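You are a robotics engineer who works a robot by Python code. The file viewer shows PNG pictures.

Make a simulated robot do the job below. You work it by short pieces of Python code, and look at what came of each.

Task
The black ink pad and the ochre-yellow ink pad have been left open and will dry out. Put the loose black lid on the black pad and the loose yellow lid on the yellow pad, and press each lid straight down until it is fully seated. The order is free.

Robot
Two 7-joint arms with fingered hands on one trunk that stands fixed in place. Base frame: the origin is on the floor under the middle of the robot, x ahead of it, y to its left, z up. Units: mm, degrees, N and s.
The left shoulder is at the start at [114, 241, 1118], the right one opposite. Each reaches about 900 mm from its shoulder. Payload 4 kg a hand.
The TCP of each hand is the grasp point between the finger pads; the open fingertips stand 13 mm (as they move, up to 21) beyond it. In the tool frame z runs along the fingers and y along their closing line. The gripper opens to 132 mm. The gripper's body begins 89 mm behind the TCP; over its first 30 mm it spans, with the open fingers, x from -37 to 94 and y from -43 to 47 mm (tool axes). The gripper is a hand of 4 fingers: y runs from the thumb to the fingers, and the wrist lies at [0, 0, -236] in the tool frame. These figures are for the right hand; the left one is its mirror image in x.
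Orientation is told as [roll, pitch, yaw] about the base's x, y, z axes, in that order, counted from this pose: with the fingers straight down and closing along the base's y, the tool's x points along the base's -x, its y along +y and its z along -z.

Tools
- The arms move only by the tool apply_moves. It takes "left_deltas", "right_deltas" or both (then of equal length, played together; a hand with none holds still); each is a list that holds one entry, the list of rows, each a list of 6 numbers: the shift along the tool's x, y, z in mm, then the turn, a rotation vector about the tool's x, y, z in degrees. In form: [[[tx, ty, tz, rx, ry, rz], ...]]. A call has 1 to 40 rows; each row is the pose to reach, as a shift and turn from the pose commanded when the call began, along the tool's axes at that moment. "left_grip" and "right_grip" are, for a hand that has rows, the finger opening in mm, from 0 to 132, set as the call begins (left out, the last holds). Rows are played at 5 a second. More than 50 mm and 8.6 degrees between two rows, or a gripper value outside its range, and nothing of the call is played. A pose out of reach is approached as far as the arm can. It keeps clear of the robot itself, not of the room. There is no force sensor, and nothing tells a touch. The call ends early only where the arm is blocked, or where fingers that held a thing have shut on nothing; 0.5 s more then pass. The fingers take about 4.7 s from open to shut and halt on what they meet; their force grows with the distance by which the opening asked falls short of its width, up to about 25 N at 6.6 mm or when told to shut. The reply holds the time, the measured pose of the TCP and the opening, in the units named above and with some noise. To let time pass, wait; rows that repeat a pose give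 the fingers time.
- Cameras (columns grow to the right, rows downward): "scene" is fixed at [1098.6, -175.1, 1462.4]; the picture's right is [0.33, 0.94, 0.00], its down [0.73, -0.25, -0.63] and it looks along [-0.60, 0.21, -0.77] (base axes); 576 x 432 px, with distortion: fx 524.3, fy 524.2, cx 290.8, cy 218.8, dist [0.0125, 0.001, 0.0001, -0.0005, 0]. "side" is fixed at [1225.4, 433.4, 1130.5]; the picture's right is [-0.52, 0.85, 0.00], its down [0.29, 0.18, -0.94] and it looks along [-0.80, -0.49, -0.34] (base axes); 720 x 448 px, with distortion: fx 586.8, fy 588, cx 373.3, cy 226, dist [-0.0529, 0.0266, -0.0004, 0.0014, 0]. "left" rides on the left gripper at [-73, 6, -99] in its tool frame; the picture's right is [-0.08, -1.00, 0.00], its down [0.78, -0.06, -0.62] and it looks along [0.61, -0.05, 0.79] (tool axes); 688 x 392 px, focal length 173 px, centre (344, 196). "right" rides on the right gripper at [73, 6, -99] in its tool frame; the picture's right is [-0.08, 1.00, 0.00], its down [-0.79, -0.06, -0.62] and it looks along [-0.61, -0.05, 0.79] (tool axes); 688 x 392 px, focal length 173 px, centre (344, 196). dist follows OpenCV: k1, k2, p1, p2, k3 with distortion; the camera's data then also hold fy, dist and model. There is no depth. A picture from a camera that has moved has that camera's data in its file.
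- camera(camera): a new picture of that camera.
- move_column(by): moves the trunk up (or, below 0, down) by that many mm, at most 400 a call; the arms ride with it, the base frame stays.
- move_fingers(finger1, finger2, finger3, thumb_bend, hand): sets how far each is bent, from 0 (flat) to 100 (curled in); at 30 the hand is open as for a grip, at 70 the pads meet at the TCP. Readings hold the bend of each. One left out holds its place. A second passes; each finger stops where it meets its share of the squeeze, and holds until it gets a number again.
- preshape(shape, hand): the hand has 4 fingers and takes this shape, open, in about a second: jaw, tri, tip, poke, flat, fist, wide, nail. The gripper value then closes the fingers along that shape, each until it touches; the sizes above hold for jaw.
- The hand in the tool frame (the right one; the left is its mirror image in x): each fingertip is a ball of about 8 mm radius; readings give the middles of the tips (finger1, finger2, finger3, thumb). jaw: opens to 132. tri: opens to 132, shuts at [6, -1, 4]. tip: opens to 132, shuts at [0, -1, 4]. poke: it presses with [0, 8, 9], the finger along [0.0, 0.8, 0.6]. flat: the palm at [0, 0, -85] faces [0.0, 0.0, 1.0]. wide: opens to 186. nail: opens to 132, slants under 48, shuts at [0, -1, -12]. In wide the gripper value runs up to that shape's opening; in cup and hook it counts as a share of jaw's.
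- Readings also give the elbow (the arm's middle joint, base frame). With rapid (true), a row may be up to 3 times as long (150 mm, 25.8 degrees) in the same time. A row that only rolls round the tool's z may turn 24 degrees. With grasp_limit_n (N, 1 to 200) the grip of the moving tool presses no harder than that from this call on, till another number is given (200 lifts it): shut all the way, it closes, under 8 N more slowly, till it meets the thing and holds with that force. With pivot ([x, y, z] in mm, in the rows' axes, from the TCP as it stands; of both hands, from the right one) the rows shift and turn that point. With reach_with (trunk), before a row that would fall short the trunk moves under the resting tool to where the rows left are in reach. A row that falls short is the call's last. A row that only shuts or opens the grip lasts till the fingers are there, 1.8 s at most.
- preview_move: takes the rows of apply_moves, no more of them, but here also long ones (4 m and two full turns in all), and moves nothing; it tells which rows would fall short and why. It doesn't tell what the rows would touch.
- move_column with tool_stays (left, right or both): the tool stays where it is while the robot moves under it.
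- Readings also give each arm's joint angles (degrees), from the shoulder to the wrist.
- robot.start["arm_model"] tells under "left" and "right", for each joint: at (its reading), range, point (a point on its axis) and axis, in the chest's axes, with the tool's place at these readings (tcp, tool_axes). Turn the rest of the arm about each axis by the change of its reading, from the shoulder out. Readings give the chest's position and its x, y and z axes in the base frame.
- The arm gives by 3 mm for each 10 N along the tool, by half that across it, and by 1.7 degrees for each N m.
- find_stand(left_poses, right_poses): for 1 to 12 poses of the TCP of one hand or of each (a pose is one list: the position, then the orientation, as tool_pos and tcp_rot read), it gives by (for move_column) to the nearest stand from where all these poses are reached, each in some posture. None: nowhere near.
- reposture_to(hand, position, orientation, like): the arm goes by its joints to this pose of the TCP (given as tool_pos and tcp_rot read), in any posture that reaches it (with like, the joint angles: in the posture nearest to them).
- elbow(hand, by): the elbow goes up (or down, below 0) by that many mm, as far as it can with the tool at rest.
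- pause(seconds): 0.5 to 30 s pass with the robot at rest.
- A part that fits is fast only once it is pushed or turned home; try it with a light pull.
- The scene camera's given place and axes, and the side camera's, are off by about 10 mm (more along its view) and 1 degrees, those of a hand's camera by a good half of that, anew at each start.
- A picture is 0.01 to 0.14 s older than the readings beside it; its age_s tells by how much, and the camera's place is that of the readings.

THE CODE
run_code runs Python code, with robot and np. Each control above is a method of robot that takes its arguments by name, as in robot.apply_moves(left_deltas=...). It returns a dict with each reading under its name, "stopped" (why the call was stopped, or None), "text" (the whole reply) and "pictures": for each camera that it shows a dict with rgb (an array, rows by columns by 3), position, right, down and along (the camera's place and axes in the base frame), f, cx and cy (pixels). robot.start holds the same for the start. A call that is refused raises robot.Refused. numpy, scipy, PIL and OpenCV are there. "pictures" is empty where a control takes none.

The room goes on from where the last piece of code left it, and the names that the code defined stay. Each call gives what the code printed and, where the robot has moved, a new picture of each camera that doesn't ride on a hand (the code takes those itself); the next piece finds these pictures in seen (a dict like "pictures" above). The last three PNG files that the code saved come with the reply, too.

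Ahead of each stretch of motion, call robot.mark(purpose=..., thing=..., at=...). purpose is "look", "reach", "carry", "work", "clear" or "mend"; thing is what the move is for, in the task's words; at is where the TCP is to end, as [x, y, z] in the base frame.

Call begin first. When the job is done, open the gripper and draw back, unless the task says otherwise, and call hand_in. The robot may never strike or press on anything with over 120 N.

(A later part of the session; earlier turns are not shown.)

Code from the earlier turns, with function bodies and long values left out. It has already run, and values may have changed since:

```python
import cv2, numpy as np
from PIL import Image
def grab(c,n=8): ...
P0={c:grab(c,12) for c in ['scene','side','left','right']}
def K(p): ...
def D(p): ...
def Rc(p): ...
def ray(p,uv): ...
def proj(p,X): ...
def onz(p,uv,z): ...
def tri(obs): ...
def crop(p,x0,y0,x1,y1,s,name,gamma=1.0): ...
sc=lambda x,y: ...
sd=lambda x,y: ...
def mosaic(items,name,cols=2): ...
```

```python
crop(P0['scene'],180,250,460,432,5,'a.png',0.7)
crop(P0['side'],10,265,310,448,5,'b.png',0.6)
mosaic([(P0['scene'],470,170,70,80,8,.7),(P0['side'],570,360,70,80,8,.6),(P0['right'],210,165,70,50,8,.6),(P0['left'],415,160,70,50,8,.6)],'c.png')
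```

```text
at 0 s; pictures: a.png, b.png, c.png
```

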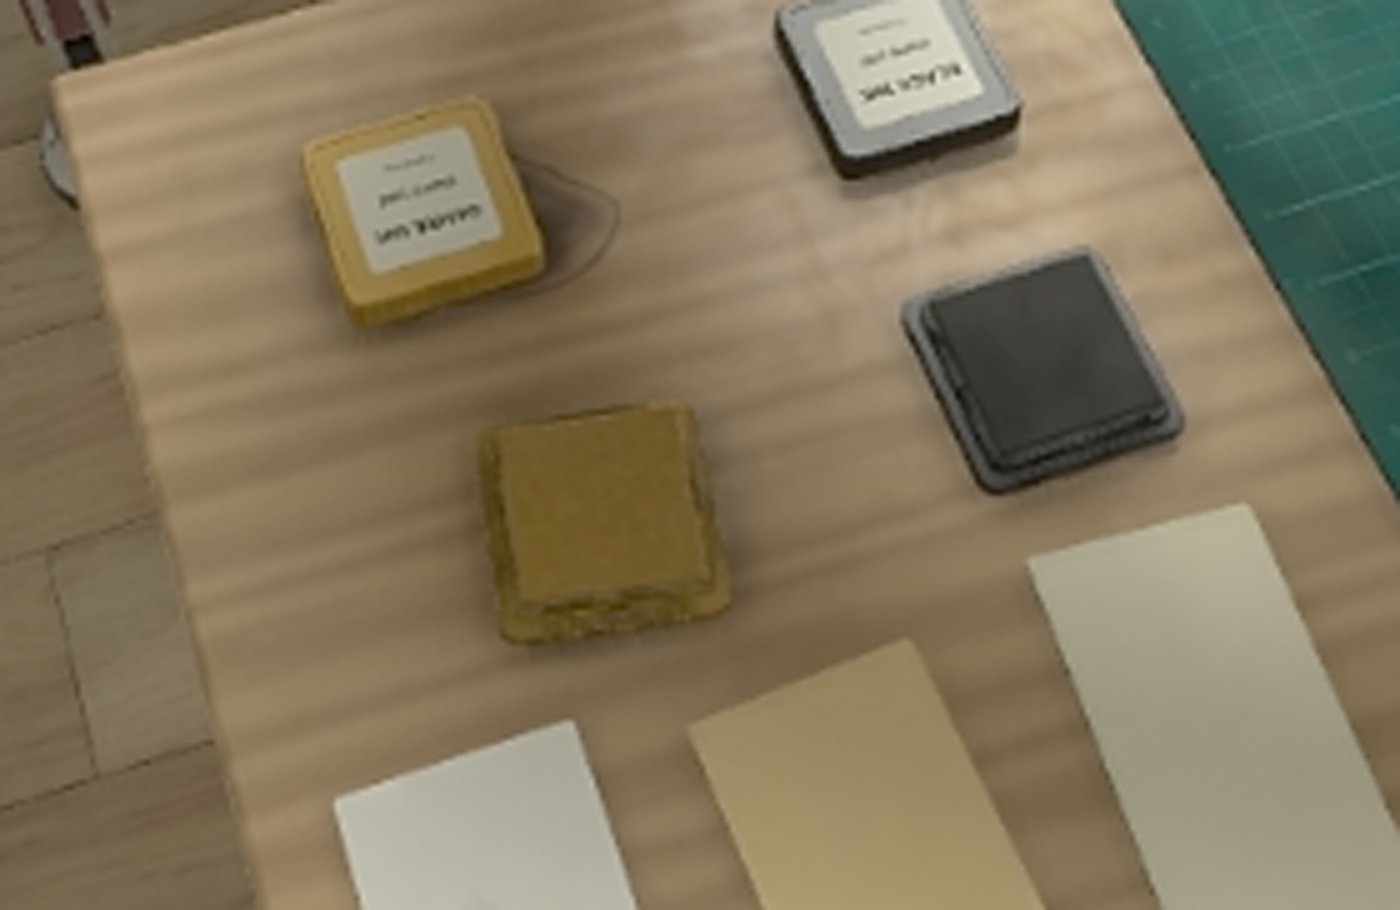

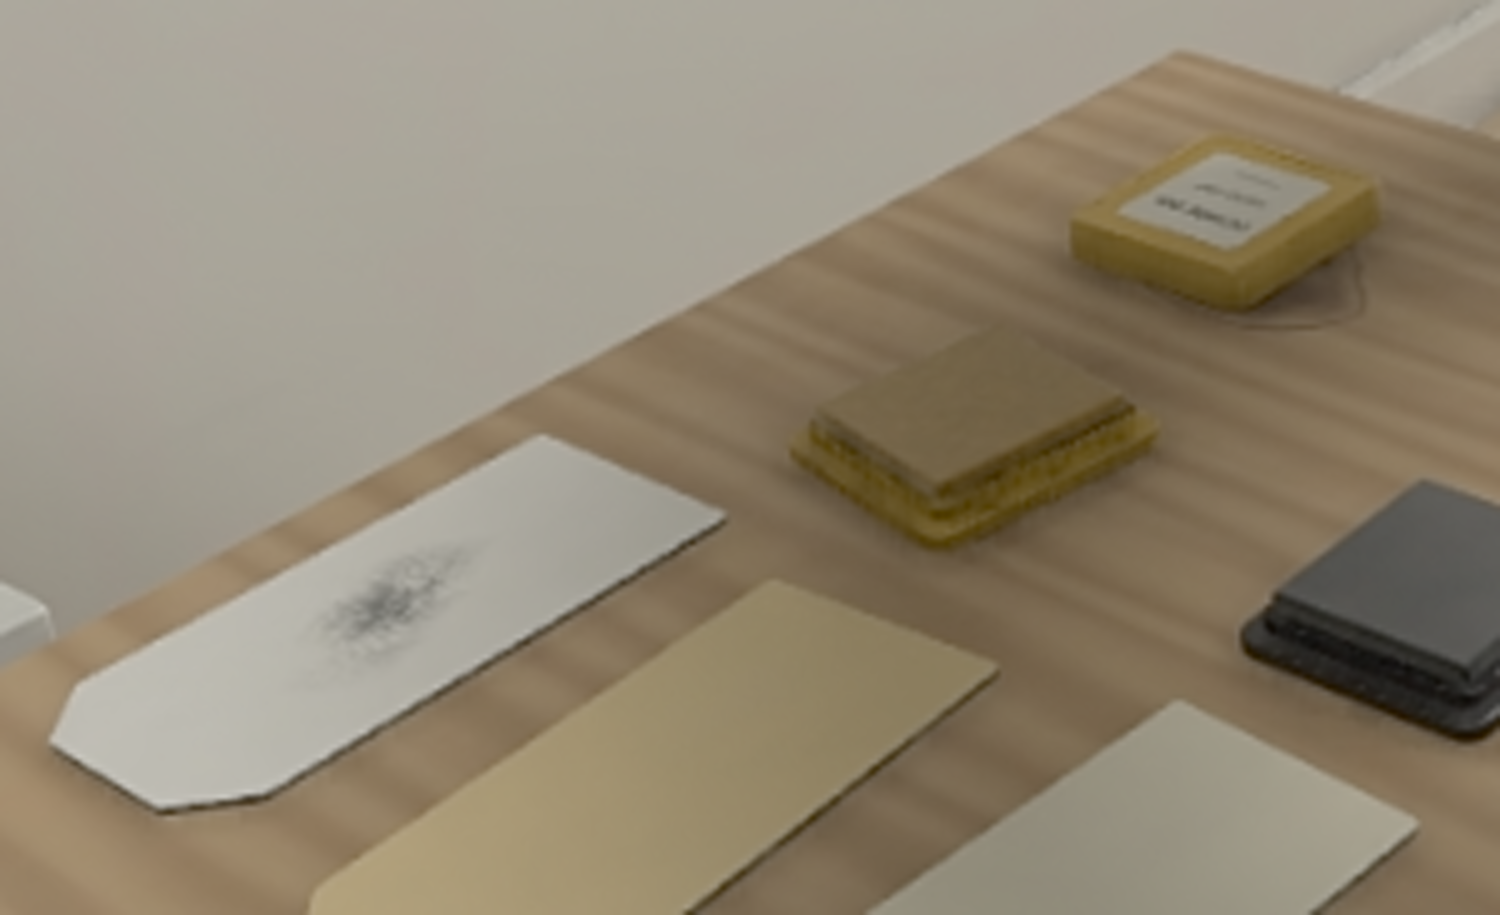

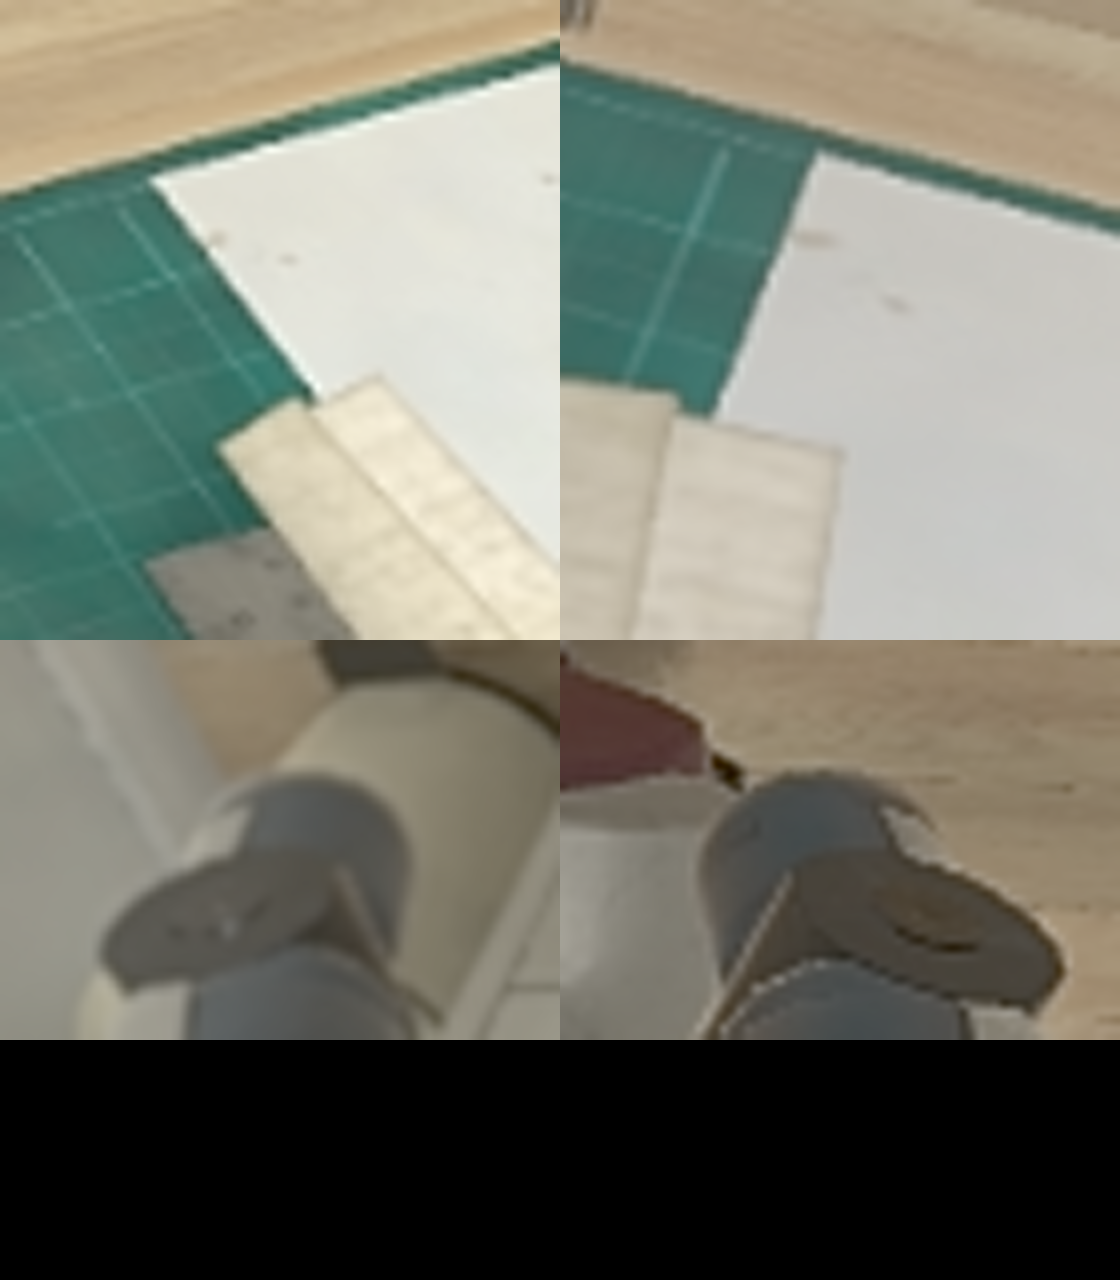

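```python
from scipy.spatial.transform import Rotation as Rot
from scipy.optimize import least_squares
R0=np.diag([-1.,1,-1])
def Rt(rpy): return Rot.from_euler('xyz',rpy,degrees=True).as_matrix()@R0
r=robot.camera(camera='scene'); print(r.keys()); print(r['text'])
def U(x0,y0,s,ox=0,oy=0): return lambda x,y:np.array([x0+(x-ox+.5)/s-.5,y0+(y-oy+.5)/s-.5])
VIEWS={'scene':('scene',P0['scene']),'side':('side',P0['side']),'l0':('left',P0['left']),'r0':('right',P0['right'])}
OBS=[]  # view,name,uv,sigma
def add(v,u,d,s=0.5):
    for n,xy in d.items(): OBS.append((v,n,u(*xy),s))
add('scene',U(180,250,5),dict(tc=(53,78),c1a=(333,801),c1b=(573,719),c2a=(687,729),c2b=(908,637),c3a=(1027,560),c3b=(1246,502)))
add('side',U(10,265,5),dict(tc=(1180,49),c1a=(541,433),c1b=(727,514),c2a=(774,577),c2b=(1000,667),c3a=(1180,699),c3b=(1420,823)))
add('scene',U(470,170,8),dict(pc=(150,180),st=(379,372)))
add('side',U(570,360,8,560),dict(pc=(819,151),st=(845,451)))
add('scene',U(370,200,10,0,600),dict(t1=(85,962),t2=(358,890),t3=(416,1006),t4=(138,1075)))
add('side',U(390,320,10,700,600),dict(t1=(905,785),t2=(1245,882),t3=(1140,979),t4=(800,865)))
add('l0',U(410,0,6),dict(t1=(256,249),t2=(83,206),t3=(128,69),t4=(308,120),tc=(1180,556),bl1=(630,154),bl2=(458,133),yl1=(1238,219),yl2=(1080,203)))
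add('l0',U(0,0,2),dict(pc=(616,93)),1)
add('r0',U(370,130,6),dict(t1=(1182,230),t2=(1361,237),t3=(1286,313),t4=(1118,301),tc=(90,172),bl1=(889,329),bl2=(1045,322),bl3=(962,443),bl4=(815,449),c1a=(109,713),c1b=(275,706),c3b=(777,688),bp3=(803,663)))
add('scene',U(230,235,6),dict(bl1=(675,117),bl2=(820,76),bl3=(883,203),bl4=(734,248),yl1=(101,280),yl2=(257,237),yl3=(305,373),yl4=(146,422),bp1=(815,449),bp2=(1007,392),bp3=(1099,571),bp4=(899,634),yp1=(298,606),yp2=(508,581),yp3=(556,783),yp4=(329,813)))
add('side',U(160,285,6),dict(bl1=(1129,228),bl2=(1308,279),bl3=(1197,378),bl4=(1017,318),yl1=(560,61),yl2=(701,101),yl3=(579,181),yl4=(437,135),bp1=(808,455),bp2=(1031,535),bp3=(860,684),bp4=(629,593),yp2=(446,353),yp3=(222,463),yp4=(79,373)))
KNOWN={}
def tips(s,h): return np.array(s[h+'_tool_pos'])+np.array(s[h+'_fingertips'])@Rt(s[h+'_tcp_rot']).T
for h in ['left','right']:
    for i,t in enumerate(tips(robot.start,h)): KNOWN[h[0]+'0f%d'%i]=t
add('side',U(170,60,7),dict(r0f3=(200,708),r0f2=(607,812),r0f1=(678,788),r0f0=(747,767)),1)
add('scene',U(30,90,7),dict(r0f3=(245,775),r0f2=(1010,683)),1)
add('scene',U(405,0,5),dict(l0f3=(102,295),l0f0=(600,241),l0f1=(553,200),l0f2=(510,160)),1)
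add('side',U(495,80,4,700),dict(l0f3=(793,177),l0f0=(1338,245)),1)
add('r0',U(370,130,6),dict(r0f0=(460,132),r0f1=(398,300),r0f2=(355,438)),2)
add('r0',U(210,165,8,0,640),dict(r0f3=(308,868)),2)
add('l0',U(415,160,8,560,640),dict(l0f3=(818,875)),2)
add('l0',U(0,0,2),dict(l0f0=(452,287),l0f1=(478,348),l0f2=(497,397)),2)
CAMS=['scene','side','left','right']
def corr(p,c):
    q=dict(p); R=Rc(p); q['position']=p['position']+R.T@c[:3]
    R2=Rot.from_rotvec(np.radians(c[3:6])).as_matrix()@R
    q['right'],q['down'],q['along']=R2; return q
PLANES=[['c1a','c1b','c2a','c2b','c3a','c3b','t1','t4','tc'],['bl1','bl2','bl3','bl4','yl1','yl2','yl3','yl4'],['bp1','bp2','bp3','bp4','yp1','yp2','yp3','yp4']]
def bundle(verbose=True):
    names=sorted({o[1] for o in OBS})
    X0=[]
    for n in names:
        ob=[(VIEWS[v][1],uv) for v,m,uv,s in OBS if m==n]
        X0.append(KNOWN[n] if n in KNOWN else tri(ob)[0] if len(ob)>1 else onz(*ob[0],755))
    idx={n:i for i,n in enumerate(names)}
    byv={v:[o for o in OBS if o[0]==v] for v in VIEWS}
    def res(x,rep=False):
        C=x[:24].reshape(4,6);X=x[24:].reshape(-1,3);out=[]
        for v,(cn,p) in VIEWS.items():
            if not byv[v]: continue
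            q=corr(p,C[CAMS.index(cn)])
            e=proj(q,X[[idx[o[1]] for o in byv[v]]])-np.array([o[2] for o in byv[v]])
            if rep: print(v,{o[1]:tuple(np.round(k,1).tolist()) for o,k in zip(byv[v],e) if np.abs(k).max()>0.6})
            out.append((e/np.array([o[3] for o in byv[v]])[:,None]).ravel())
        out.append((C/np.array([[7,7,12,.7,.7,.7]]*2+[[4,4,6,.4,.4,.4]]*2)).ravel())
        for n in KNOWN:
            if n in idx: out.append((X[idx[n]]-KNOWN[n])/0.8)
        for pl in PLANES:
            z=X[[idx[n] for n in pl],2]; out.append((z-z.mean())/0.4)
        return np.concatenate(out)
    s=least_squares(res,np.r_[np.zeros(24),np.ravel(X0)],loss='soft_l1',f_scale=2)
    res(s.x,verbose)
    cov=np.linalg.inv(s.jac.T@s.jac); sd=np.sqrt(np.diag(cov))[24:].reshape(-1,3)
    return dict(zip(CAMS,s.x[:24].reshape(4,6))),dict(zip(names,s.x[24:].reshape(-1,3))),dict(zip(names,sd))
CC,XX,SD=bundle()
print(CC)
for n in XX: print(n,XX[n],SD[n], XX[n]-KNOWN[n] if n in KNOWN else '')
```

```text
dict_keys(['stopped', 'text', 'taken', 'pictures'])
taken
scene {'bl1': (-0.7, 0.1), 'bl3': (0.8, -0.1), 'yl1': (-0.0, 0.7), 'r0f2': (-0.1, -0.6)}
side {'l0f3': (0.7, -0.1)}
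l0 {'l0f0': (1.2, -0.5), 'l0f1': (-0.7, 0.1), 'l0f2': (-1.0, 1.0)}
r0 {'t3': (0.1, -0.8), 'bl1': (0.0, 1.2), 'bl2': (-0.0, 0.7), 'bl3': (-0.3, -0.6), 'r0f0': (-1.2, -0.3), 'r0f1': (0.8, 0.3)}
{'scene': array([ 3.75,  2.39, -0.35,  0.7 ,  0.53,  0.31]), 'side': array([-0.61,  2.2 ,  6.73, -0.57, -0.26, -0.42]), 'left': array([-0.16,  5.41,  4.57,  0.54, -0.23,  0.04]), 'right': array([  2.96,   0.83, -10.31,  -0.14,   0.19,  -0.12])}
bl1 [667.27  58.19 760.12] [0.96 0.79 0.89] 
bl2 [667.2  101.91 760.15] [0.97 0.76 0.89] 
bl3 [711.05 102.17 760.17] [1.09 0.9  0.92] 
bl4 [710.92  58.37 760.12] [1.02 0.88 0.91] 
bp1 [772.79  54.08 760.47] [1.07 1.   1.02] 
bp2 [773.51 106.25 760.59] [1.1  0.99 1.02] 
bp3 [825.23 106.3  760.46] [1.06 1.05 1.01] 
bp4 [824.65  53.82 760.26] [1.06 1.11 1.03] 
c1a [ 854.49 -155.23  748.71] [1.06 1.24 0.99] 
c1b [854.49 -86.84 748.82] [1.04 1.2  1.  ] 
c2a [866.39 -57.83 748.73] [1.05 1.25 1.  ] 
c2b [862.84   9.63 748.6 ] [1.04 1.19 1.  ] 
c3a [852.13  50.81 748.77] [1.05 1.15 1.  ] 
c3b [856.94 118.3  748.75] [1.08 1.11 1.  ] 
l0f0 [ 563.67  372.36 1008.33] [0.7  0.71 0.66] [0.14 0.6  0.03]
l0f1 [ 541.31  372.31 1008.29] [0.72 0.71 0.72] [-0.12 -0.19 -0.01]
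l0f2 [ 518.02  372.19 1008.15] [0.73 0.71 0.72] [ 0.09 -0.15 -0.15]
l0f3 [ 540.4   221.33 1008.91] [0.71 0.68 0.65] [ 0.13 -0.37 -0.09]
pc [620.4  362.16 751.86] [1.53 0.93 1.22] 
r0f0 [ 522.48 -170.69  901.71] [0.71 0.73 0.72] [-0.13  0.4   0.22]
r0f1 [ 545.9  -170.6   901.68] [0.72 0.71 0.71] [-0.1  -0.11  0.05]
r0f2 [ 568.37 -171.67  902.21] [0.71 0.67 0.7 ] [ 0.16  0.02 -0.35]
r0f3 [ 545.65 -320.58  902.95] [0.72 0.73 0.71] [ 0.05 -0.29  0.18]
st [685.88 378.15 751.71] [1.76 0.98 1.36] 
t1 [644.36 135.47 748.74] [1.02 0.75 0.93] 
t2 [648.44 184.04 751.78] [1.05 0.76 0.99] 
t3 [673.22 182.13 751.34] [1.06 0.77 1.01] 
t4 [668.45 133.64 748.76] [1.01 0.77 0.94] 
tc [ 600.37 -178.76  748.34] [1.   0.9  0.94] 
yl1 [ 668.36 -101.9   760.32] [0.98 0.95 0.93] 
yl2 [668.   -59.45 760.31] [0.96 0.91 0.92] 
yl3 [710.39 -59.26 759.94] [1.07 1.01 0.94] 
yl4 [ 710.7  -101.57  759.98] [1.09 1.04 0.94] 
yp1 [771.42 -81.26 760.49] [1.2  1.17 1.06] 
yp2 [781.43 -31.03 760.58] [1.04 1.08 1.02] 
yp3 [833.56 -38.73 760.73] [1.05 1.2  1.04] 
yp4 [823.6  -90.26 760.32] [1.05 1.2  1.03]
at 0 s; pictures: none, as the robot has not moved
```

```python
for h,xy,yaw in [('right',(802.5,-60),-10),('left',(799,80),0)]:
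  for z in [772,800,830]:
    out=[]
    for pitch in [0,-1,-2,-3,-4,-6,-8,-12,-16]:
        r=robot.find_stand(**{h+'_poses':[[xy[0],xy[1],z,0,pitch,yaw]]}); out.append((pitch,r['text']))
    print(h,z,out)
def delta(cur,tgt):
    Rc_=Rt(cur[3:]); Rg=Rt(tgt[3:])
    return list(map(float,np.r_[Rc_.T@(np.array(tgt[:3])-cur[:3]),Rot.from_matrix(Rc_.T@Rg).as_rotvec(degrees=True)]))
CUR={h:np.r_[robot.start[h+'_tool_pos'],robot.start[h+'_tcp_rot']] for h in ['left','right']}
print(robot.preview_move(right_deltas=[[delta(CUR['right'],t) for t in [[689,-80,850,0,0,0],[689,-80,770,0,0,0],[802,-60,800,0,0,-10]]]])['text'])
print(robot.preview_move(left_deltas=[[delta(CUR['left'],t) for t in [[689,80,850,0,0,0],[689,80,770,0,0,0],[799,80,800,0,0,0]]]])['text'])
```

```text
right 772 [(0, 'by: None'), (-1, 'by: None'), (-2, 'by: None'), (-3, 'by: -100.0'), (-4, 'by: -100.0'), (-6, 'by: -100.0'), (-8, 'by: -100.0'), (-12, 'by: -100.0'), (-16, 'by: -100.0')]
right 800 [(0, 'by: None'), (-1, 'by: None'), (-2, 'by: None'), (-3, 'by: -100.0'), (-4, 'by: -100.0'), (-6, 'by: -100.0'), (-8, 'by: -100.0'), (-12, 'by: -100.0'), (-16, 'by: -100.0')]
right 830 [(0, 'by: None'), (-1, 'by: None'), (-2, 'by: None'), (-3, 'by: None'), (-4, 'by: -100.0'), (-6, 'by: -100.0'), (-8, 'by: -100.0'), (-12, 'by: -100.0'), (-16, 'by: -100.0')]
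left 772 [(0, 'by: None'), (-1, 'by: -100.0'), (-2, 'by: -100.0'), (-3, 'by: -100.0'), (-4, 'by: -100.0'), (-6, 'by: -100.0'), (-8, 'by: -100.0'), (-12, 'by: -100.0'), (-16, 'by: -100.0')]
left 800 [(0, 'by: None'), (-1, 'by: -100.0'), (-2, 'by: -100.0'), (-3, 'by: -100.0'), (-4, 'by: -100.0'), (-6, 'by: -100.0'), (-8, 'by: -100.0'), (-12, 'by: -100.0'), (-16, 'by: -100.0')]
left 830 [(0, 'by: None'), (-1, 'by: None'), (-2, 'by: -100.0'), (-3, 'by: -100.0'), (-4, 'by: -100.0'), (-6, 'by: -100.0'), (-8, 'by: -100.0'), (-12, 'by: -100.0'), (-16, 'by: -100.0')]
right hand would fall short: row 3 (row 3: the arm is stretched; short by 57.0 mm and 4.0 degrees; the last pose is in reach with the trunk moved by -100.0 mm; with reach_with the robot looks for a place from which the rows are in reach)
right fingertips at the last pose, as now bent (base frame): [[792.0, 17.0, 794.0], [815.0, 13.0, 794.0], [837.0, 9.0, 794.0], [789.0, -134.0, 796.0]]
left hand would fall short: row 3 (row 3: the arm is stretched; short by 51.0 mm and 0.0 degrees; the last pose is in reach with the trunk moved by -100.0 mm; with reach_with the robot looks for a place from which the rows are in reach)
left fingertips at the last pose, as now bent (base frame): [[824.0, 154.0, 795.0], [801.0, 154.0, 795.0], [778.0, 154.0, 795.0], [801.0, 4.0, 796.0]]
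at 0 s; pictures: scene, side
```

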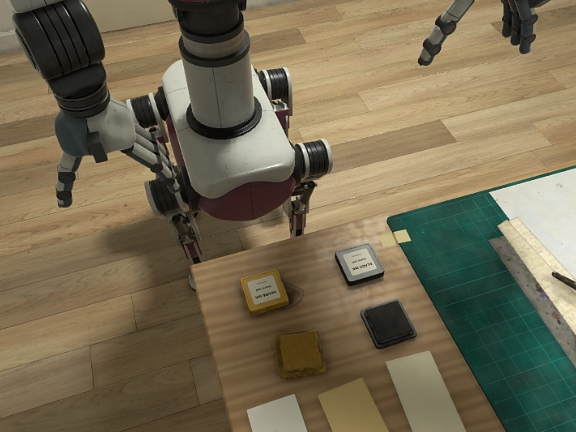

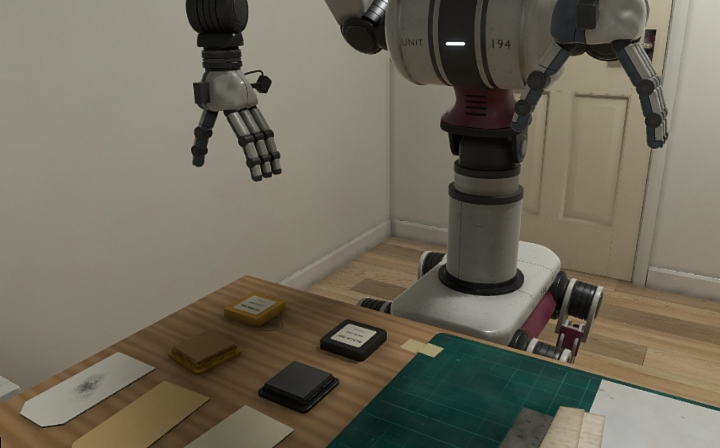

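```python
from scipy.interpolate import CubicSpline
LAST=robot.start
def show(r,h):
    global LAST; LAST=r
    print('t',r['t'],'stopped',r['stopped'],h,r[h+'_tool_pos'],r[h+'_tcp_rot'],'w',r[h+'_width'],'tips',r[h+'_fingertips'],'q',r[h+'_joint angles'],'trunk',r.get('trunk travel left (down, up)'),r.get('chest position'))
def path(h,way,step=32,n=None):
    W=np.array([CUR[h]]+[list(w) for w in way],float)
    d=np.maximum(np.linalg.norm(np.diff(W[:,:3],axis=0),axis=1),5.5*np.linalg.norm(np.diff(W[:,3:],axis=0),axis=1))+1e-6
    s=np.r_[0,np.cumsum(d)]
    from scipy.interpolate import PchipInterpolator
    f=PchipInterpolator(s,W)
    n=n or max(2,int(np.ceil(s[-1]*1.5/step)))
    u=np.arange(1,n+1)/n; u=3*u**2-2*u**3
    return [f(k*s[-1]) for k in u]
def go(h,way,grip=None,step=32,n=None,hold=0,preview=False,**kw):
    ps=path(h,way,step,n); ps=ps+[ps[-1]]*hold
    a={h+'_deltas':[[delta(CUR[h],p) for p in ps]]}
    if preview: print(robot.preview_move(**a)['text']); return
    if grip is not None: a[h+'_grip']=grip
    r=robot.apply_moves(**a,**kw); CUR[h]=np.array(ps[-1]); show(r,h)
    if r['stopped']: print(r['text'])
    return r
robot.mark(purpose='reach',thing='black lid',at=[689,80,825])
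r=go('left',[[689,80,957,0,0,0]],grip=86,step=40)
if not r['stopped']:
    r=robot.move_column(by=-132); print(r['text'])
```

```text
t 3.5 stopped None left [691.5, 79.6, 955.6] [0.0, 0.0, -0.1] w 84.3 tips [[-23.2, 49.6, 5.0], [-0.4, 49.6, 5.4], [22.6, 49.5, 4.7], [0.0, -52.2, 4.4]] q [141.0, -13.6, 7.4, 59.3, 2.2, -66.1, 104.5] trunk [-134.0, 218.0] [95.1, -0.4, 1123.7]
t: 6.6
left_tool_pos: [691.2, 81.6, 825.7]
left_tcp_rot: [-0.2, 0.1, 0.1]
left_width: 84.3
left_shape: jaw
left_bend: [44.0, 44.0, 44.0, 46.0]
left_fingertips: [[-23.1, 51.2, 5.2], [-0.4, 51.3, 4.4], [22.9, 50.7, 4.9], [0.0, -52.2, 4.4]]
left_joint angles: [170.0, 10.6, 42.5, 88.5, -42.0, -62.7, 137.7]
left_elbow: [478.5, 284.2, 1187.2]
right_tool_pos: [529.4, -245.5, 656.6]
right_tcp_rot: [-0.1, 17.9, -0.1]
right_width: 132.1
right_shape: jaw
right_bend: [30.0, 30.0, 30.0, 30.0]
right_fingertips: [[23.2, 74.0, 5.2], [-0.2, 74.6, 5.1], [-22.4, 73.4, 4.2], [0.2, -75.2, 3.7]]
right_joint angles: [168.7, 11.2, 7.5, 115.3, -23.9, -35.6, -69.6]
right_elbow: [487.4, -305.3, 1173.2]
trunk travel left (down, up): [-2.0, 350.0]
chest position: [193.7, 0.3, 989.7]
chest axes: [[0.7787, 0.0, -0.6274], [0.0, 1.0, 0.0], [0.6274, 0.0, 0.7787]]
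the right hand was carried 16.0 mm aside
at 7 s; pictures: scene, side
```

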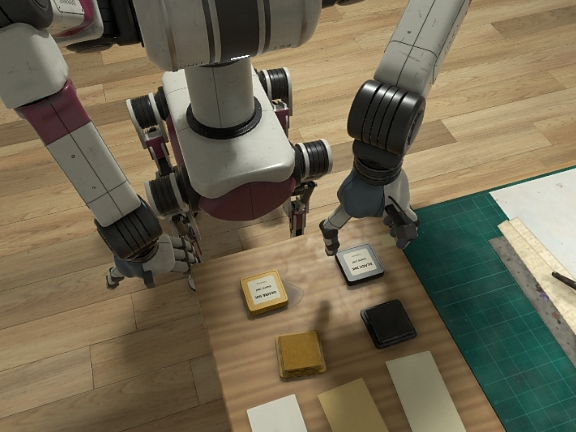

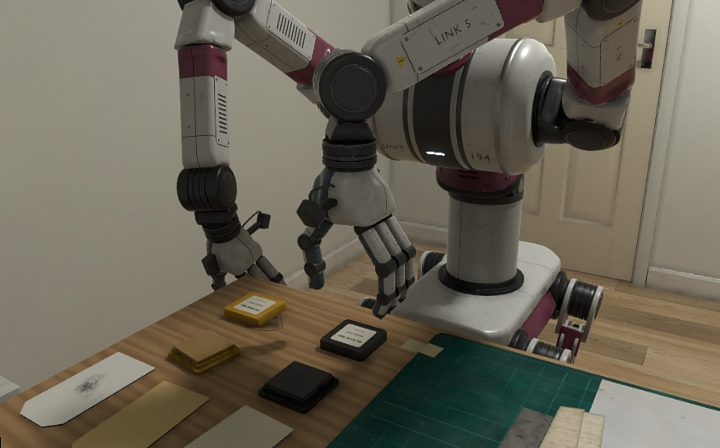

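```python
S1=r
for h in ['left','right']: CUR[h]=np.r_[r[h+'_tool_pos'],r[h+'_tcp_rot']]
P1={c:grab(c,10) for c in ['scene','side','left','right']}
crop(P1['left'],0,0,688,392,2,'a.png',.8)
crop(P1['right'],0,0,688,392,2,'b.png',.8)
mosaic([(P1['scene'],310,200,120,70,8,.7),(P1['side'],295,255,120,70,8,.6)],'c.png',1)
for c in ['scene','side','left']: print(c,proj(corr(P1[c],CC[c]),tips(S1,'left')))
q=corr(P1['left'],CC['left'])
for n in XX: 
    if n[1]!='0': print(n,proj(q,XX[n])*2)
```

```text
scene [[402.   242.57]
 [395.51 230.87]
 [388.54 219.89]
 [332.49 248.41]]
side [[379.78 309.06]
 [389.8  300.47]
 [399.02 292.99]
 [316.9  280.93]]
left [[264.08 144.64]
 [270.39 176.66]
 [276.97 201.73]
 [415.97 186.5 ]]
bl1 [[727.28 339.51]]
bl2 [[645.98 334.12]]
bl3 [[645.8  248.81]]
bl4 [[741.18 256.82]]
bp1 [[784.65  77.05]]
bp2 [[634.3   57.46]]
bp3 [[ 630.61 -232.64]]
bp4 [[ 837.04 -195.57]]
c1a [[1642.11 -253.81]]
c1b [[1411.05 -297.97]]
c2a [[1369.53 -426.64]]
c2b [[1074.8  -446.91]]
c3a [[ 873.95 -376.07]]
c3b [[ 577.38 -481.34]]
pc [[208.21 366.75]]
st [[ 64.11 250.95]]
t1 [[590.89 354.65]]
t2 [[503.25 345.99]]
t3 [[495.42 305.5 ]]
t4 [[590.08 317.95]]
tc [[1036.09  433.92]]
yl1 [[1009.73  357.17]]
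yl2 [[937.05 352.78]]
yl3 [[982.94 277.49]]
yl4 [[1066.05  283.6 ]]
yp1 [[1140.33  121.36]]
yp2 [[1032.24   70.06]]
yp3 [[1205.68 -206.29]]
yp4 [[1336.38 -111.2 ]]
at 7 s; pictures: a.png, b.png, c.png
```

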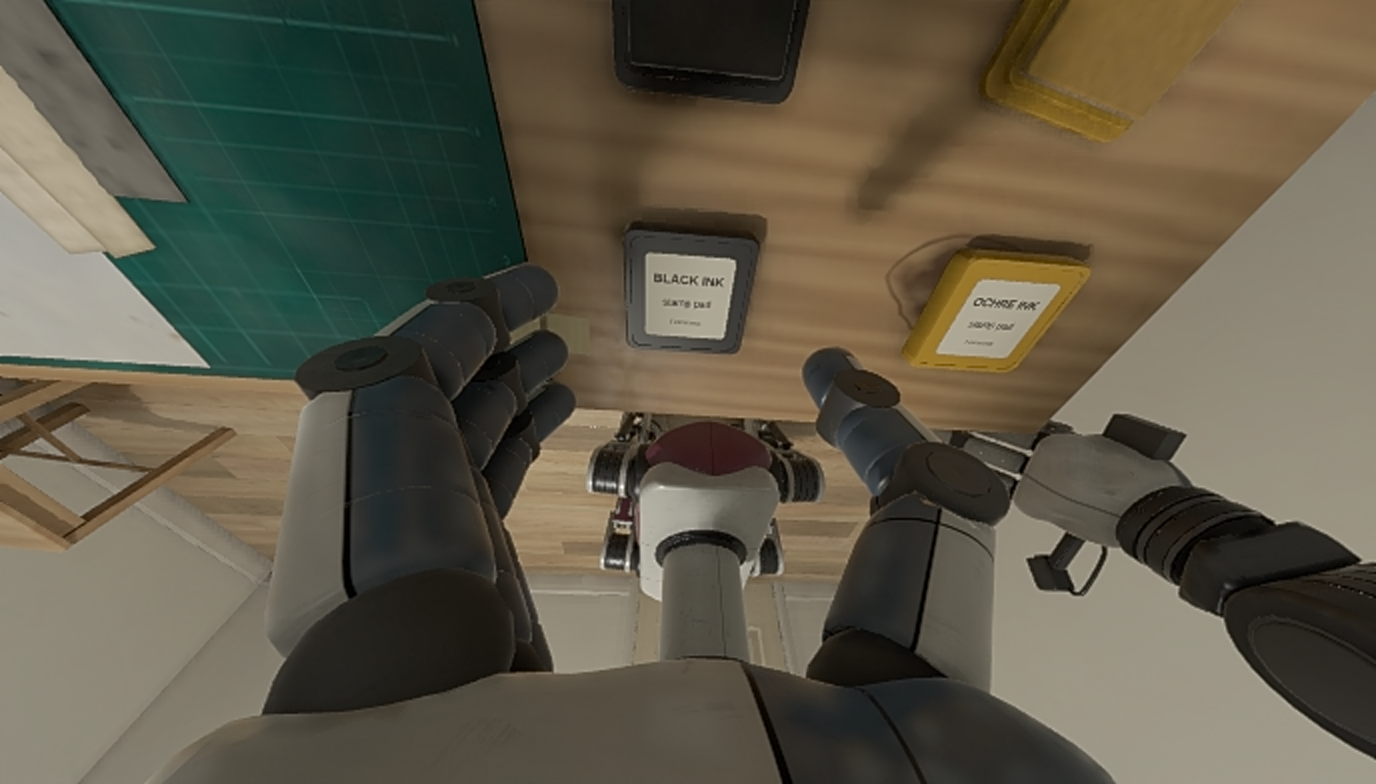

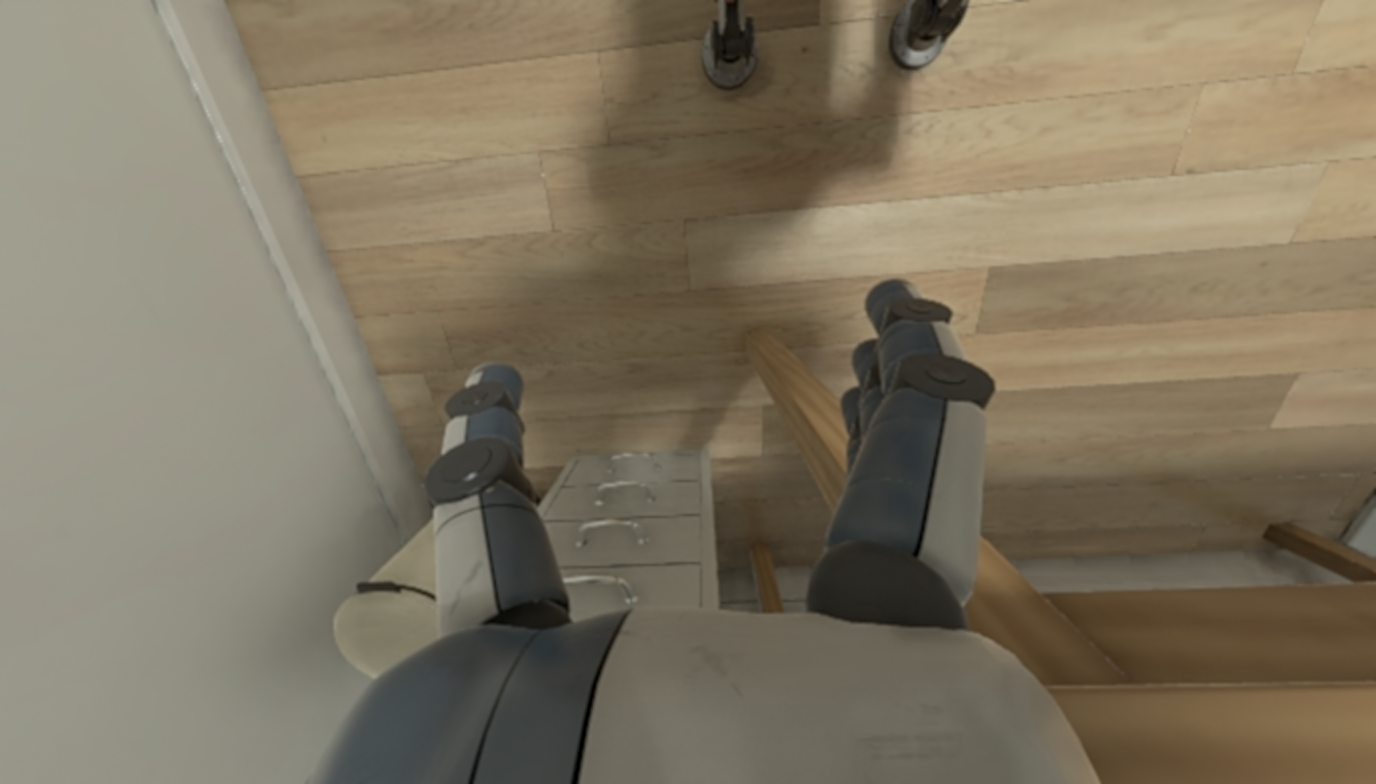

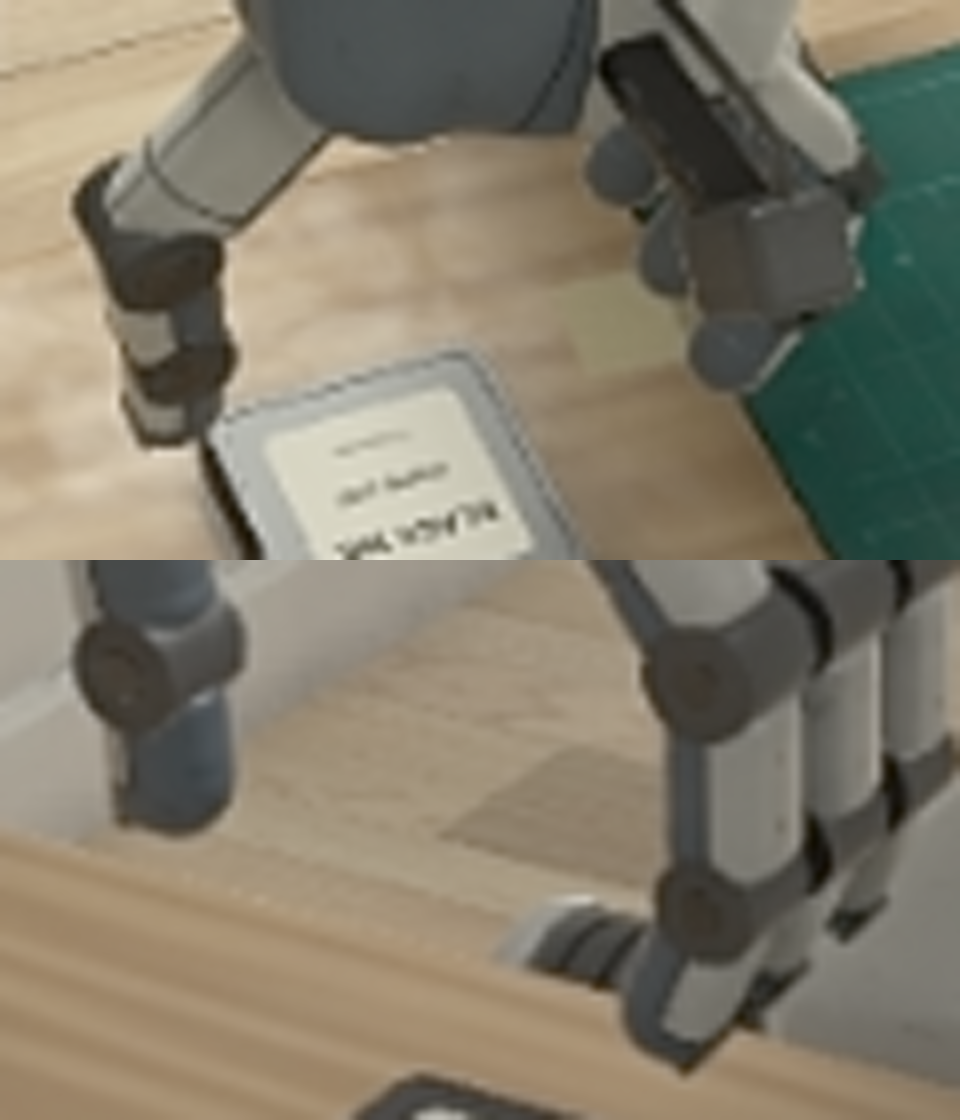

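```python
from scipy.ndimage import map_coordinates, gaussian_filter
def refine_quad(p,Q,rng=2.5,it=3,lin=True):
    im=p['avg']/255.
    if lin: im=im**2.2
    Q=np.array(Q,float)
    for _ in range(it):
        L=[]
        for i in range(4):
            a,b=Q[i],Q[(i+1)%4]; t=(b-a)/np.linalg.norm(b-a); nn=np.array([-t[1],t[0]])
            offs=np.arange(-rng-1,rng+1.01,.1); pts=[]
            for lo,hi in [(.12,.31),(.31,.5),(.5,.69),(.69,.88)]:
                us=np.linspace(lo,hi,14); c=a+us[:,None]*(b-a)
                G=c[:,None,:]+offs[None,:,None]*nn
                pr=np.stack([map_coordinates(im[...,k],[G[...,1],G[...,0]],order=1,mode='nearest').mean(0) for k in range(3)],1)
                g=np.linalg.norm(gaussian_filter(pr,(5,0),order=(1,0),mode='nearest'),axis=1); g[:10]=0;g[-10:]=0
                k=g.argmax(); dk=0.5*(g[k-1]-g[k+1])/(g[k-1]-2*g[k]+g[k+1])
                pts.append(c.mean(0)+(offs[k]+.1*dk)*nn)
            pts=np.array(pts); m=pts.mean(0); d=np.linalg.svd(pts-m)[2][0]; n2=np.array([-d[1],d[0]]); L.append((n2,n2@m))
        Q=np.array([np.linalg.solve([L[i-1][0],L[i][0]],[L[i-1][1],L[i][1]]) for i in range(4)])
        rng=min(rng,1.5)
    return Q
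def setobs(v,names,Q,s):
    global OBS
    OBS=[o for o in OBS if not(o[0]==v and o[1] in names)]
    for n,uv in zip(names,Q): OBS.append((v,n,np.array(uv),s))
def autoquad(v,pre,s=0.3,rng=2.5):
    cn,p=VIEWS[v]; names=[pre+str(i) for i in (1,2,3,4)]
    Q0=proj(corr(p,CC[cn]),[XX[n] for n in names]); Q=refine_quad(p,Q0,rng); print(v,pre,(Q-Q0).ravel()); setobs(v,names,Q,s)
VIEWS['l1']=('left',P1['left'])
for v,pre in [('scene','bl'),('scene','yl'),('side','bl'),('side','yl'),('l1','bl'),('l1','yl'),('r0','bl')]: autoquad(v,pre)
for i,t in enumerate(tips(S1,'left')): KNOWN['l1f%d'%i]=t
add('scene',U(310,200,8),dict(l1f0=(732,349),l1f2=(625,165)),1)
add('side',U(295,255,8,0,560),dict(l1f3=(177,775),l1f0=(675,998)),1)
add('l1',U(0,0,2),dict(l1f0=(529,291),l1f1=(544,354),l1f2=(555,405),l1f3=(829,373)),2)
crop(P1['left'],290,0,590,200,5,'a.png',.6)
mosaic([(P1['left'],20,100,100,100,6,.7),(P1['left'],260,130,100,100,6,.6)],'b.png')
```

```text
scene bl [ 0.49  0.28 -0.3   0.49 -0.89 -0.21  0.09 -0.43]
scene yl [ 0.04 -0.13 -0.03  0.05 -0.38 -0.16 -0.27 -0.26]
side bl [ 0.25  0.46 -0.96  0.36 -0.39 -0.27  0.92  0.14]
side yl [ 0.16  0.26 -0.16  0.14  0.02 -0.01  0.2  -0.01]
l1 bl [-2.17 -0.61 -0.57 -0.31 -0.5   1.33 -2.64  0.77]
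l1 yl [-2.27  0.22 -1.87 -0.23 -1.96  0.23 -2.15  0.4 ]
r0 bl [-0.02  0.25 -0.59  0.06 -0.17 -0.61 -0.1  -0.2 ]
at 7 s; pictures: a.png, b.png
```

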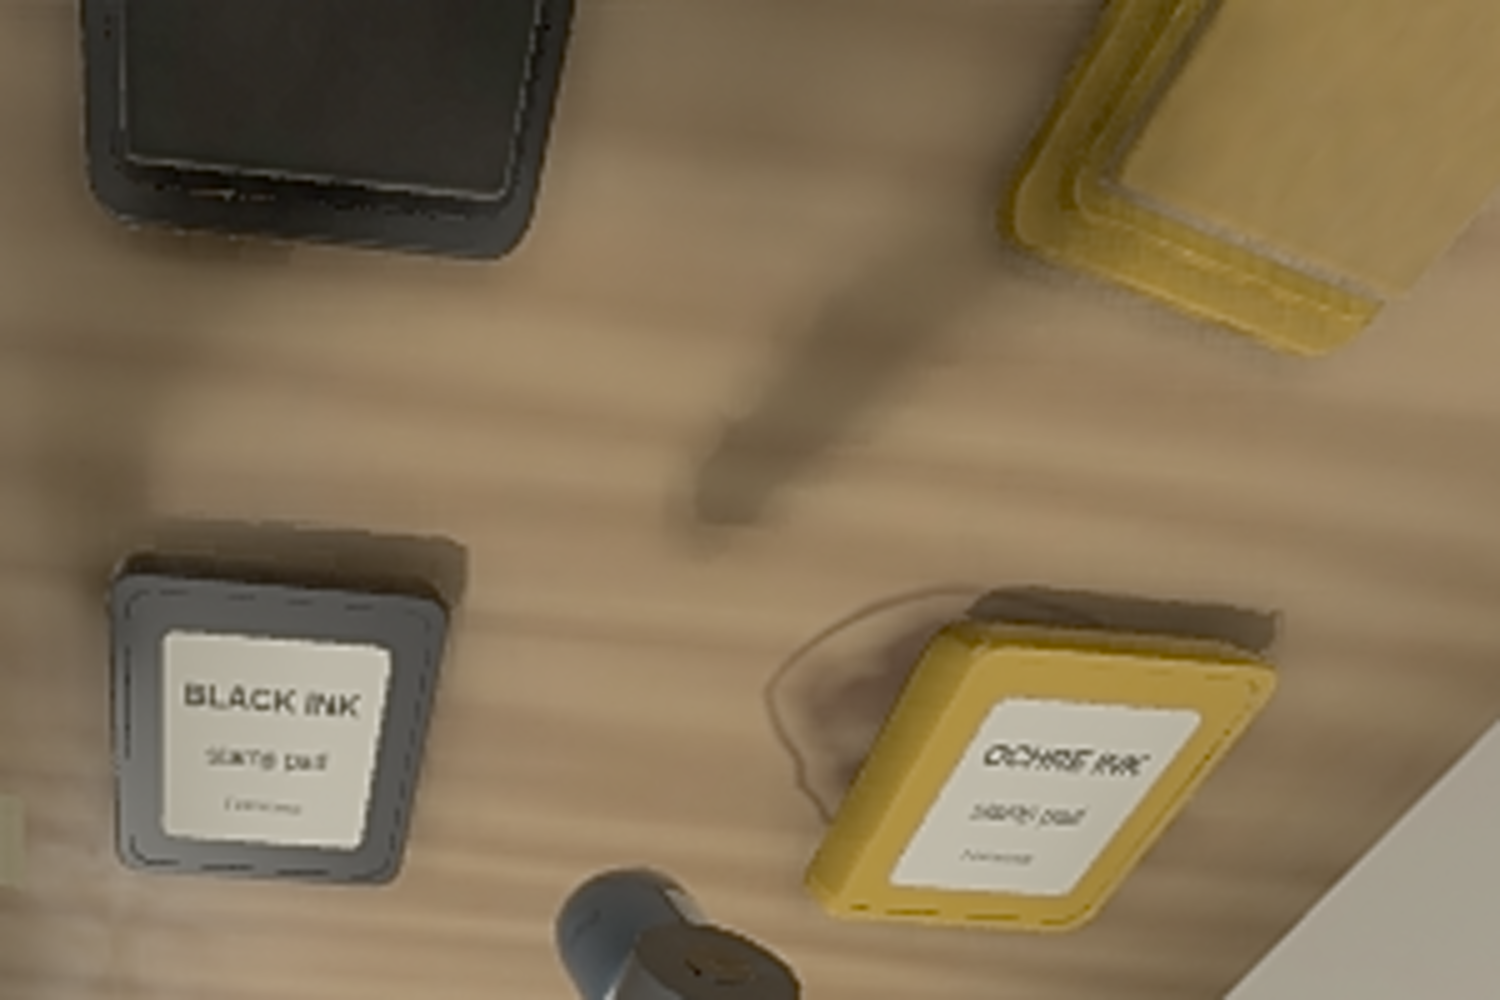

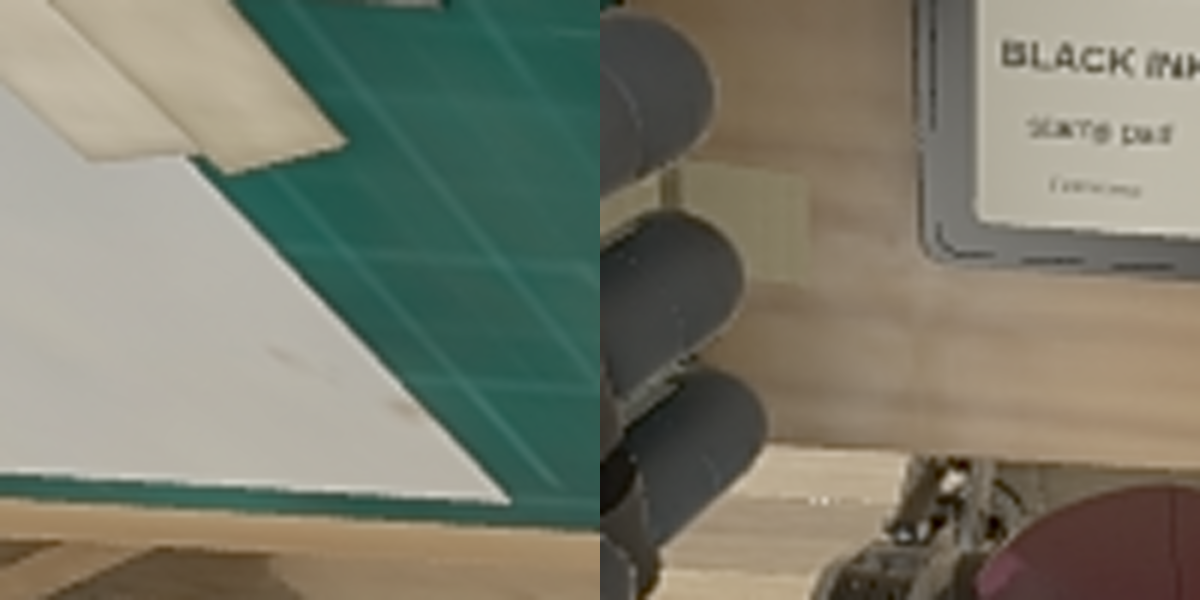

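```python
add('l1',U(290,0,5),dict(bp1=(503,197),bp2=(127,156),yp2=(1115,182),yp1=(1397,298)),0.7)
add('l1',U(20,100,6),dict(pc=(513,502),st=(86,163)),0.6)
add('l1',U(260,130,6,600),dict(t4=(808,177),t1=(809,288)),0.6)
def bundle(verbose=True):
    names=sorted({o[1] for o in OBS})
    X0=[]
    for n in names:
        ob=[(VIEWS[v][1],uv) for v,m,uv,s in OBS if m==n]
        X0.append(XX[n] if n in XX else KNOWN[n] if n in KNOWN else tri(ob)[0] if len(ob)>1 else onz(*ob[0],755))
    idx={n:i for i,n in enumerate(names)}
    byv={v:[o for o in OBS if o[0]==v] for v in VIEWS}
    hv=[v for v in VIEWS if VIEWS[v][0] in('left','right')]; N0=24+6*len(hv)
    def res(x,rep=False):
        C=x[:24].reshape(4,6);V=x[24:N0].reshape(-1,6);X=x[N0:].reshape(-1,3);out=[]
        for v,(cn,p) in VIEWS.items():
            if not byv[v]: continue
            q=corr(p,C[CAMS.index(cn)]+(V[hv.index(v)] if v in hv else 0))
            if rep: QV[v]=q
            e=proj(q,X[[idx[o[1]] for o in byv[v]]])-np.array([o[2] for o in byv[v]])
            if rep: print(v,{o[1]:tuple(np.round(k,1).tolist()) for o,k in zip(byv[v],e) if np.abs(k).max()>0.6},V[hv.index(v)] if v in hv else '')
            out.append((e/np.array([o[3] for o in byv[v]])[:,None]).ravel())
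        out.append((C/np.array([[7,7,12,.7,.7,.7]]*2+[[4,4,6,.4,.4,.4]]*2)).ravel())
        out.append((V/np.array([.5,.5,.5,.1,.1,.1])).ravel())
        for n in KNOWN:
            if n in idx: out.append((X[idx[n]]-KNOWN[n])/0.8)
        for pl in PLANES:
            z=X[[idx[n] for n in pl],2]; out.append((z-z.mean())/0.25)
        return np.concatenate(out)
    s=least_squares(res,np.r_[np.ravel([CC[c] for c in CAMS]),np.zeros(N0-24),np.ravel(X0)],loss='soft_l1',f_scale=2)
    res(s.x,verbose)
    cov=np.linalg.inv(s.jac.T@s.jac); sd=np.sqrt(np.diag(cov))[N0:].reshape(-1,3)
    return dict(zip(CAMS,s.x[:24].reshape(4,6))),dict(zip(names,s.x[N0:].reshape(-1,3))),dict(zip(names,sd))
QV={}
CC,XX,SD=bundle(); print(CC)
def sq(pre):
    Q=np.array([XX[pre+str(i)] for i in (1,2,3,4)]); c=Q.mean(0)
    ex=(Q[2]+Q[3]-Q[0]-Q[1])/2; ey=(Q[1]+Q[2]-Q[0]-Q[3])/2
    return c,np.round([np.degrees(np.arctan2(ex[1],ex[0])),np.degrees(np.arctan2(-ey[0],ey[1])),np.linalg.norm(ex),np.linalg.norm(ey)],2)
for pre in ['bl','yl','bp','yp']: print(pre,*sq(pre),SD[pre+'1'])
print([round(XX[n][2],1) for n in PLANES[0]])
def rsq(c,yaw,w,z,rad):
    pts=[]
    for k,(sx,sy) in enumerate([(1,1),(-1,1),(-1,-1),(1,-1)]):
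        for a in np.linspace(0,90,6)+90*k: pts.append([sx*(w/2-rad)+rad*np.cos(np.radians(a)),sy*(w/2-rad)+rad*np.sin(np.radians(a)),0])
    return np.array(pts)@Rot.from_euler('z',yaw,degrees=True).as_matrix().T+[c[0],c[1],z]
def tile(q,polys,S=600,g=.6,pad=6):
    uv=np.vstack([proj(q,P_) for P_,_ in polys]); H,W=q['avg'].shape[:2]
    x0,y0=np.maximum(np.floor(uv.min(0)-pad),0).astype(int); x1,y1=np.minimum(np.ceil(uv.max(0)+pad),[W,H]).astype(int)
    s=S/max(x1-x0,y1-y0)
    im=np.clip(cv2.resize(255*(q['avg'][y0:y1,x0:x1]/255)**g,None,fx=s,fy=s,interpolation=cv2.INTER_CUBIC),0,255).astype(np.uint8)
    for P_,col in polys:
        if col is None: continue
        u=(proj(q,P_)-[x0,y0]+.5)*s-.5
        cv2.polylines(im,[np.round(u*16).astype(np.int32)],True,col,1,cv2.LINE_AA,4)
    return im
def sheet(tiles,name,cols=2):
    H=max(t.shape[0] for t in tiles);W=max(t.shape[1] for t in tiles); rows=(len(tiles)+cols-1)//cols
    out=np.zeros((H*rows,W*cols,3),np.uint8)
    for i,t in enumerate(tiles): out[(i//cols)*H:(i//cols)*H+t.shape[0],(i%cols)*W:(i%cols)*W+t.shape[1]]=t
    Image.fromarray(out).save(name)
ZT=np.mean([XX[n][2] for n in PLANES[0]])-0.4
RED,GRN,BLU=(255,0,0),(0,255,0),(0,200,255)
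def lidm(pre):
    c,a=sq(pre); y=a[:2].mean(); return [(rsq(c,y,63,ZT,5),RED),(rsq(c,y,63,c[2]-1,5),GRN)]
def padm(pre):
    c,a=sq(pre); y=a[:2].mean(); return [(rsq(c,y,66,ZT,6),RED),(rsq(c,y,66,ZT+3,6),GRN),(rsq(c,y,52,c[2],.5),BLU)]
sheet([tile(QV[v],lidm(p),480) for p in ['bl','yl'] for v in ['scene','side','l1']],'a.png',3)
sheet([tile(QV[v],padm(p),480) for p in ['bp','yp'] for v in ['scene','side','l1']],'b.png',3)
```

```text
scene {'r0f2': (-0.5, -0.8)} 
side {} 
l0 {'tc': (0.9, -0.2), 'l0f3': (-1.1, 0.4), 'l0f0': (1.2, -0.3), 'l0f1': (-0.6, -0.0), 'l0f2': (-0.9, 0.7)} [-0.21  0.03  0.08  0.03 -0.    0.04]
r0 {'t3': (0.1, -0.7), 'r0f0': (-1.6, -0.3)} [ 0.05  0.01 -0.05 -0.    0.01 -0.  ]
l1 {'l1f1': (-1.5, -0.1), 'l1f2': (-0.6, -0.6)} [ 0.22  0.04 -0.05  0.01 -0.   -0.03]
{'scene': array([ 6.35,  3.15, -0.16,  0.64,  0.66,  0.39]), 'side': array([ 0.9 ,  2.28,  6.74, -0.58, -0.18, -0.34]), 'left': array([ 0.72,  5.14,  3.54,  0.66, -0.14,  0.16]), 'right': array([ 3.28,  0.59, -9.91, -0.05,  0.1 , -0.07])}
bl [688.93  80.78 760.08] [ 0.22  0.38 42.49 42.27] [0.65 0.5  0.67]
yl [689.43 -79.82 760.14] [ 0.14  0.25 42.19 42.2 ] [0.7  0.65 0.69]
bp [798.97  81.05 760.73] [ 0.17 -0.28 51.93 52.29] [0.68 0.67 0.77]
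yp [802.95 -59.22 760.77] [ -8.91 -10.31  52.45  51.79] [0.72 0.86 0.78]
[np.float64(748.9), np.float64(749.0), np.float64(749.0), np.float64(748.9), np.float64(749.0), np.float64(749.0), np.float64(749.0), np.float64(749.0), np.float64(748.7)]
at 7 s; pictures: a.png, b.png
```

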